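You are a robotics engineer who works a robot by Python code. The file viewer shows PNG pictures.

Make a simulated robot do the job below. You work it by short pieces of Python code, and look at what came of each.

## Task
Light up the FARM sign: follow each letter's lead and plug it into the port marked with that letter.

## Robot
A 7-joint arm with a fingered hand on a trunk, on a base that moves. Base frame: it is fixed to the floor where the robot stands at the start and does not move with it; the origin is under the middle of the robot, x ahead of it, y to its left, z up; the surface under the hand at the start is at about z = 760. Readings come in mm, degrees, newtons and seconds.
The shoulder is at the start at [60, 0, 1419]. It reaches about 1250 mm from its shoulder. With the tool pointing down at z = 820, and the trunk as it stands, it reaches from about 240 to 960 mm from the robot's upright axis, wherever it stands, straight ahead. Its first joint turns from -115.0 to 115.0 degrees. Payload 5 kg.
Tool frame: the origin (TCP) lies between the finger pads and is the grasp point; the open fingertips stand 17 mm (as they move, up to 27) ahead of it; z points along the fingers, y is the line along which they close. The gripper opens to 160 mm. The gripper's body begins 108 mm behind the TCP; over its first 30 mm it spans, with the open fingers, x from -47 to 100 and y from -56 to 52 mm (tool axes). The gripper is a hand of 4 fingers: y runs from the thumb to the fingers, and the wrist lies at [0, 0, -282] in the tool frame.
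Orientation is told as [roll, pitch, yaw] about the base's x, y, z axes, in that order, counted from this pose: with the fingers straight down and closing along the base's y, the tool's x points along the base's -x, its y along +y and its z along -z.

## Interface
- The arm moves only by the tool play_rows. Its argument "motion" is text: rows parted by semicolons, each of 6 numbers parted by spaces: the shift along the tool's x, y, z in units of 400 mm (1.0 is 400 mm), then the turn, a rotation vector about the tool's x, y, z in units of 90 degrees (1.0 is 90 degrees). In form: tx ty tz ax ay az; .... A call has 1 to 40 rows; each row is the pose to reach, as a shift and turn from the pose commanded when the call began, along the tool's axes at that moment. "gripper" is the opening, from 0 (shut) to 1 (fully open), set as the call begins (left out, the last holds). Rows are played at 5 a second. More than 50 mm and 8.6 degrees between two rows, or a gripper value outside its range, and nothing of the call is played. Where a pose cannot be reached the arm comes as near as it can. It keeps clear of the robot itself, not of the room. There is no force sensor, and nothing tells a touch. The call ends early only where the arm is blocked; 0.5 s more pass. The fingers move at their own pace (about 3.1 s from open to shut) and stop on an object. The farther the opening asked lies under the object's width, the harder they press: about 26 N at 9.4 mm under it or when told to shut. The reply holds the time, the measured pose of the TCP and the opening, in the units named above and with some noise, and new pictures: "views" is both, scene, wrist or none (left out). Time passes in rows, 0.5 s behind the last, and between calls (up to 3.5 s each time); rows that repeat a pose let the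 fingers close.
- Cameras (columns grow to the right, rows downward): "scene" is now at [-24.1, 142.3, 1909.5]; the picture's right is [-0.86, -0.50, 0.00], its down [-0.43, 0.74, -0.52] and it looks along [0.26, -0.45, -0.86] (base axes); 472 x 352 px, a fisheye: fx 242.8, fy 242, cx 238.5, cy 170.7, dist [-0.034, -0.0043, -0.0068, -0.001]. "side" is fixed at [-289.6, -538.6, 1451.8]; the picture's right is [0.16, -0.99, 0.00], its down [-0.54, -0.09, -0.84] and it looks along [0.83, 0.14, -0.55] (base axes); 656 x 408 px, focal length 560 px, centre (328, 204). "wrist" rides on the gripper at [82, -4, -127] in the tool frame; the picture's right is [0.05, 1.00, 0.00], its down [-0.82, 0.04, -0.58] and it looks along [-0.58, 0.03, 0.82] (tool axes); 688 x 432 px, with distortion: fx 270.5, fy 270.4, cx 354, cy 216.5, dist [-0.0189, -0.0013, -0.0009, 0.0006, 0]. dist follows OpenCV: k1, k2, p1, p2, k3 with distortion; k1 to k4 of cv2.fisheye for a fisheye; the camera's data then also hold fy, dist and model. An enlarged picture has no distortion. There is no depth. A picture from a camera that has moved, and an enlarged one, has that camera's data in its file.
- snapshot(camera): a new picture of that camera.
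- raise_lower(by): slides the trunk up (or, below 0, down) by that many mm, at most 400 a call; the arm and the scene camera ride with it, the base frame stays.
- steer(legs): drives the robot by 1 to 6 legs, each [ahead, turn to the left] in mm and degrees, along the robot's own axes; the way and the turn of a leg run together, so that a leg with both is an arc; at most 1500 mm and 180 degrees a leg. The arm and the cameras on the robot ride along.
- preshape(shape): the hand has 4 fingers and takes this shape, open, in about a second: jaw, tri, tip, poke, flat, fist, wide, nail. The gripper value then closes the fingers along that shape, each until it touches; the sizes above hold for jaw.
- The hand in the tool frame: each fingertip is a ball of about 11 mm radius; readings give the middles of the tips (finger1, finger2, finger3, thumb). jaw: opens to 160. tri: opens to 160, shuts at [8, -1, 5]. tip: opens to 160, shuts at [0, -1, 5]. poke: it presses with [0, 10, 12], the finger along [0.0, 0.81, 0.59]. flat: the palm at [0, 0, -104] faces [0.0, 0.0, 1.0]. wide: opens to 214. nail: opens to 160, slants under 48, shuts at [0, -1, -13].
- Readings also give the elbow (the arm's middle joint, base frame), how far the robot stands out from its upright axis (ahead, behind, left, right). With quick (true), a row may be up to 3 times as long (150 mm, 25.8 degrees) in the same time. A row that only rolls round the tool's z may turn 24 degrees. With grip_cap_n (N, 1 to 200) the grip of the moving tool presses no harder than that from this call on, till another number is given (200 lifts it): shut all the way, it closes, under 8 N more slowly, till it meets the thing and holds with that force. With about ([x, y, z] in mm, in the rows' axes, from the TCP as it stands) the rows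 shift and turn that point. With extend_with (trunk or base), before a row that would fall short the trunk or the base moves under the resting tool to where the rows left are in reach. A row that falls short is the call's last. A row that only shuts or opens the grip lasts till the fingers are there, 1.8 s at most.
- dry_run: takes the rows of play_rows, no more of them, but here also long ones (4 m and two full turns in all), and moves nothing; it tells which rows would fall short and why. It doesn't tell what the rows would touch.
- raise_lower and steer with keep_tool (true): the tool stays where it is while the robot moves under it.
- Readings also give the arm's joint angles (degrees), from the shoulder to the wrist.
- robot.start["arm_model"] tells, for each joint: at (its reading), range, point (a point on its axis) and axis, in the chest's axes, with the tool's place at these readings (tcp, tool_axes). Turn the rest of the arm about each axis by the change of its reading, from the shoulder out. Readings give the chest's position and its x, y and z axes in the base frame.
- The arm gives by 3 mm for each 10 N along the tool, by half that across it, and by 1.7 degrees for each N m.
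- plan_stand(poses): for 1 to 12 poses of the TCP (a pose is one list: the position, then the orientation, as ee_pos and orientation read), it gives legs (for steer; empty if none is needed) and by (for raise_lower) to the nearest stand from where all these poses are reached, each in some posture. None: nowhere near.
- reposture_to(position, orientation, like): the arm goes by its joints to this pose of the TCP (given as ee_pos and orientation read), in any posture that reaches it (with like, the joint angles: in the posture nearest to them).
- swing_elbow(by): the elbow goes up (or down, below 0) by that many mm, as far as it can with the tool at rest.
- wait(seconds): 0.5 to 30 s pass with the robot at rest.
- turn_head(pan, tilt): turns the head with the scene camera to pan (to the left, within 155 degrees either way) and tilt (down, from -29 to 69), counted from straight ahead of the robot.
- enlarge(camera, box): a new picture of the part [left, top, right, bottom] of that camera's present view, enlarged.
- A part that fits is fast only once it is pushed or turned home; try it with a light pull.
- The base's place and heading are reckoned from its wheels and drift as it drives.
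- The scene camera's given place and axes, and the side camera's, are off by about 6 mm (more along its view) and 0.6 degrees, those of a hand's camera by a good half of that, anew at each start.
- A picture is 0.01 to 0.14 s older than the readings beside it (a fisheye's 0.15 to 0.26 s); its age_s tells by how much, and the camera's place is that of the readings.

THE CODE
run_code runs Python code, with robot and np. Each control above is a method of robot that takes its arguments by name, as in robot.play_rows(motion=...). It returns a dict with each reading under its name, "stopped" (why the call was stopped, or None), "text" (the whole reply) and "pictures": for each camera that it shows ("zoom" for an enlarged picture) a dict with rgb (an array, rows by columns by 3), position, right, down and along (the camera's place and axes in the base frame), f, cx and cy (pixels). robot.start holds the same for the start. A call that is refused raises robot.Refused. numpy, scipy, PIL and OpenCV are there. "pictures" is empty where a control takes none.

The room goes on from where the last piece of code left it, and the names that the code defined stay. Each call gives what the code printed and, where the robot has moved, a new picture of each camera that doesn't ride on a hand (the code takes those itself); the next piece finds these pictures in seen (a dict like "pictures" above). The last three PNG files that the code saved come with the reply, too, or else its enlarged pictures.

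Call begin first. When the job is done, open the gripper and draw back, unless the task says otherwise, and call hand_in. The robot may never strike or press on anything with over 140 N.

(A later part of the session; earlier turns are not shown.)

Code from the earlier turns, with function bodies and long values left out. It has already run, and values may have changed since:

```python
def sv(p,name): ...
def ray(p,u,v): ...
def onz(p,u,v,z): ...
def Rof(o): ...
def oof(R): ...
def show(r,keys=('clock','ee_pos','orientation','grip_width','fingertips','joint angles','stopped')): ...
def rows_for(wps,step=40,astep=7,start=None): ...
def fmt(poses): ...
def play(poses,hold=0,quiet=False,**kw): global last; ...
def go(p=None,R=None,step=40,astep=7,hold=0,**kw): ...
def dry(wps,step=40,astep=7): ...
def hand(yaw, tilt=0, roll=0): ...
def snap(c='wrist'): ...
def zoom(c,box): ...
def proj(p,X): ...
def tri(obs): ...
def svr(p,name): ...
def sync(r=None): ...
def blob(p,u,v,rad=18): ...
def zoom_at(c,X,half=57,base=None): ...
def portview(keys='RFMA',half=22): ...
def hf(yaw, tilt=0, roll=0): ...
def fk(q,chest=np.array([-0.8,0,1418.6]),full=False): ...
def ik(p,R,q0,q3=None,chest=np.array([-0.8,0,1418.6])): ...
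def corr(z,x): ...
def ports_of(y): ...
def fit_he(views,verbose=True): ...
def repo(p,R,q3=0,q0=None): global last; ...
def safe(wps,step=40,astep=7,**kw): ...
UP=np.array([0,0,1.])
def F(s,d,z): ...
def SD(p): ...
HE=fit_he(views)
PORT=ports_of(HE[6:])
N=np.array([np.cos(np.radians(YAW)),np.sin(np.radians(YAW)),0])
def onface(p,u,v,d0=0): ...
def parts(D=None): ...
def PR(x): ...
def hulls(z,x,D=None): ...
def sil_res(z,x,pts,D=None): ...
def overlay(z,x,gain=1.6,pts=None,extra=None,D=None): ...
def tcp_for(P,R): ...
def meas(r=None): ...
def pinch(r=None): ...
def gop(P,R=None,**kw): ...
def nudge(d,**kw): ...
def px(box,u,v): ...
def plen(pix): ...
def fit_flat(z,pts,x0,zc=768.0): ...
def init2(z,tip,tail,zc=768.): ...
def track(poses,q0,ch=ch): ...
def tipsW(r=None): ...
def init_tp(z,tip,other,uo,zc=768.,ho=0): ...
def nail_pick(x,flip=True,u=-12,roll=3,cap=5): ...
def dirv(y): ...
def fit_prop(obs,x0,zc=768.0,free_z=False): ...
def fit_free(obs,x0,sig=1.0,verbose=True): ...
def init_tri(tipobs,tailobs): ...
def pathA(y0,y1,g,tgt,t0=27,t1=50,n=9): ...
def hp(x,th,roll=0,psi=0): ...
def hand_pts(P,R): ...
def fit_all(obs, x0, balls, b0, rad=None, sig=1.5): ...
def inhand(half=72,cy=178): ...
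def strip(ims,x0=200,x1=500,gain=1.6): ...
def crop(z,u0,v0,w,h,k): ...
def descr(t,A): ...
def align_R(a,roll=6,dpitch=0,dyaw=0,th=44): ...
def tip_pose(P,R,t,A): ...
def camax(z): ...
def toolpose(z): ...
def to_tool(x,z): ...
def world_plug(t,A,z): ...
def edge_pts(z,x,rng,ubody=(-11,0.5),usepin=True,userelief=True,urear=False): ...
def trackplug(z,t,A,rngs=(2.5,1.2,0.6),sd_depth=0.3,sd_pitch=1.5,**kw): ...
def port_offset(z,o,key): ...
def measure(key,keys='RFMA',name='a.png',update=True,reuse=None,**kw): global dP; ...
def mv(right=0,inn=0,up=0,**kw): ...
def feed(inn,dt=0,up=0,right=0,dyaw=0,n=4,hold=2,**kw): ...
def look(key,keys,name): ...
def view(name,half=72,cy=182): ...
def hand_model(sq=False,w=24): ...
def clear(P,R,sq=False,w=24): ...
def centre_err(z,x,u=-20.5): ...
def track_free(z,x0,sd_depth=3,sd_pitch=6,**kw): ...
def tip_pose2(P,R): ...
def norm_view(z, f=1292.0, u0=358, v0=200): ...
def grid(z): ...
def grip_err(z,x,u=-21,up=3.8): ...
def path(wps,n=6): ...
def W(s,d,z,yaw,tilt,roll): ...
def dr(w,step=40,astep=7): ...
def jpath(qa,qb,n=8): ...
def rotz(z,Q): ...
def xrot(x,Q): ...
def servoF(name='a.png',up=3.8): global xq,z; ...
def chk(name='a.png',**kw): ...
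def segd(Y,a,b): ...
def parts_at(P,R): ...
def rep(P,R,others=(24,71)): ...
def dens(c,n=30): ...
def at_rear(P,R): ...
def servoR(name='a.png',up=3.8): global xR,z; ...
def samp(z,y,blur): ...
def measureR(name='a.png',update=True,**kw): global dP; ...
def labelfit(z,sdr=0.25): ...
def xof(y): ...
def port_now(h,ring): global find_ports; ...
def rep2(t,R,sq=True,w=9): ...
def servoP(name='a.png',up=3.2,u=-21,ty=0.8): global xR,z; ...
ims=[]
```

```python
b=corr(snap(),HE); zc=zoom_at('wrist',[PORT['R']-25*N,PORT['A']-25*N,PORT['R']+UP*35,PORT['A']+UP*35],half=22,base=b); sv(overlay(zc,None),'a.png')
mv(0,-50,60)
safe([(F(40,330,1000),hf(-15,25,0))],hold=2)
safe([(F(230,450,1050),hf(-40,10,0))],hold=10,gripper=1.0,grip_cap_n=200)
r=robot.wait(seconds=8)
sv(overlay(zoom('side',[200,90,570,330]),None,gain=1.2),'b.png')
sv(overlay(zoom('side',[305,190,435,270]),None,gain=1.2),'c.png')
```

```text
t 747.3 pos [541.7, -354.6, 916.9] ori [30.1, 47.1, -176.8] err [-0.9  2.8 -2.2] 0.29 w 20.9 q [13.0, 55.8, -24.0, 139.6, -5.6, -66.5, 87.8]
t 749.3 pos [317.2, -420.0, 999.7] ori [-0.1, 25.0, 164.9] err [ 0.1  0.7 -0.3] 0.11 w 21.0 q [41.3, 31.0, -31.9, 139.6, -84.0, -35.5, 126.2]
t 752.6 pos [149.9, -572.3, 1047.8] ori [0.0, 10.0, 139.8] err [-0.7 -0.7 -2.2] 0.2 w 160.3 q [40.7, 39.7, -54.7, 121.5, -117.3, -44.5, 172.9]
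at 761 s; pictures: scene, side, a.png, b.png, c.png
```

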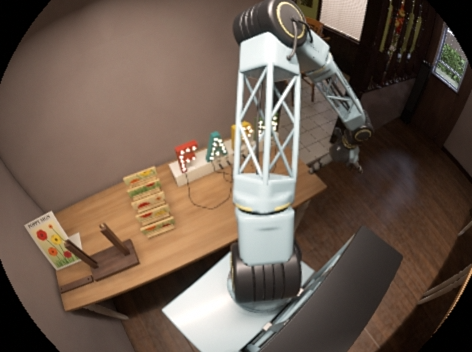

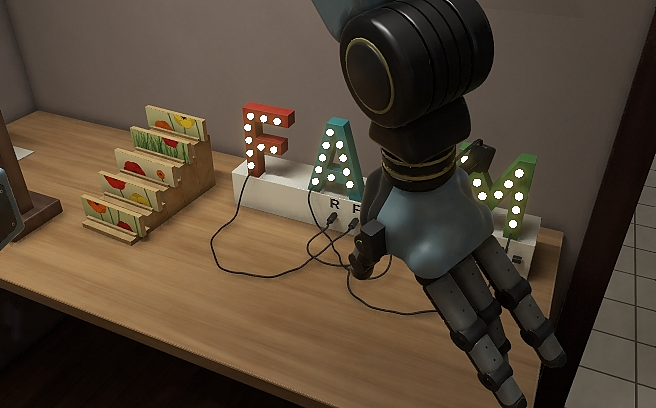

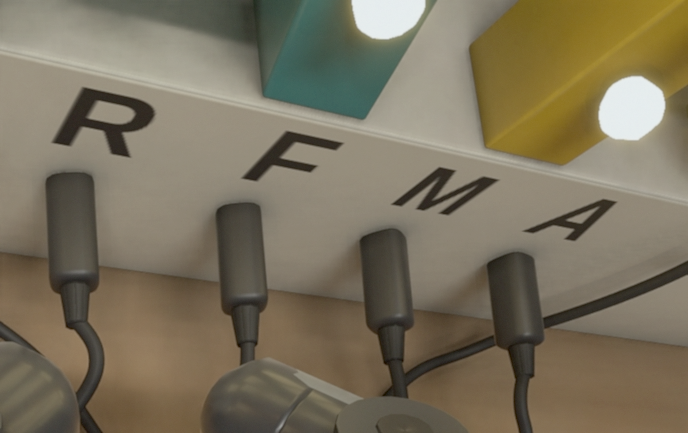

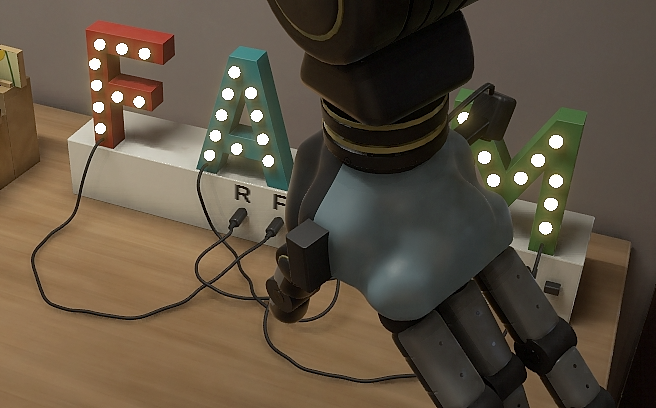

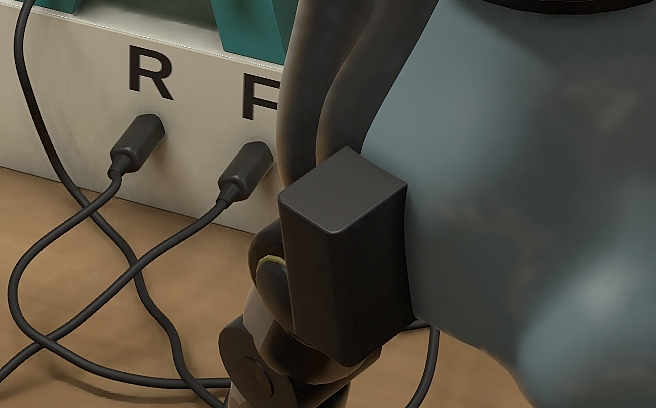

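```python
r=robot.raise_lower(by=330); show(r,('ee_pos','grip_width','stopped'))
r=robot.wait(seconds=3)
sv(overlay(zoom('side',[200,90,570,330]),None,gain=1.2),'b.png')
sv(overlay(zoom('side',[305,190,435,270]),None,gain=1.2),'c.png')
```

```text
ee_pos: [151.2, -571.5, 1202.1] | grip_width: 160.3 | stopped: the arm was blocked (the scanner: something stands in the trunk's way); the commanded pose is now the measured one
at 767 s; pictures: scene, side, b.png, c.png
```

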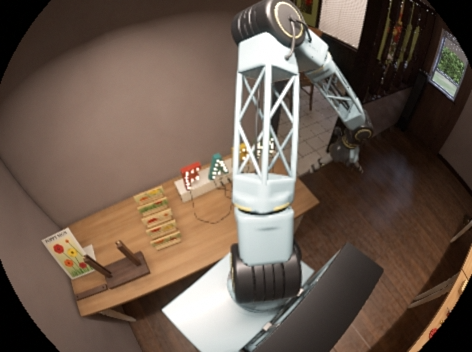

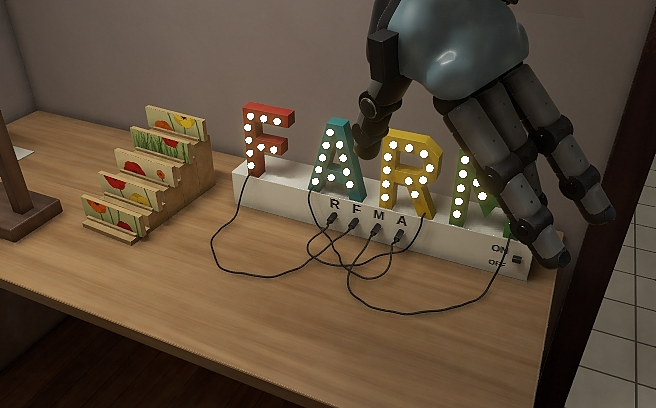

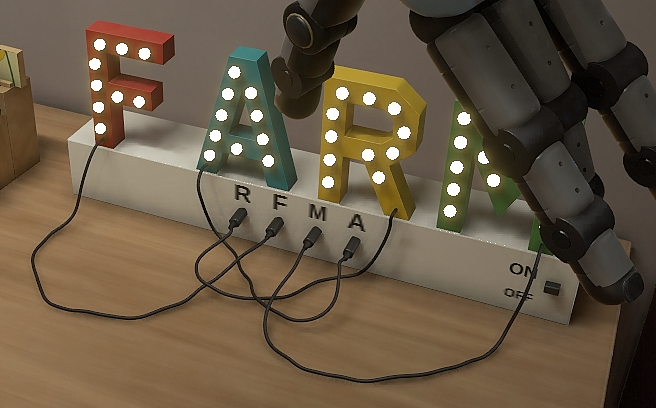

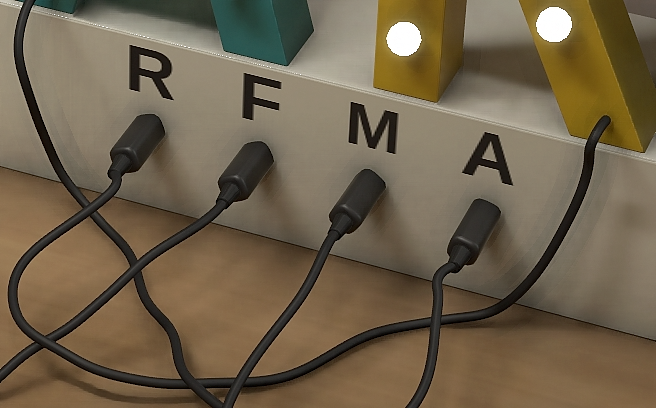

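Request:
hand_in()

```text
Handed in.
```

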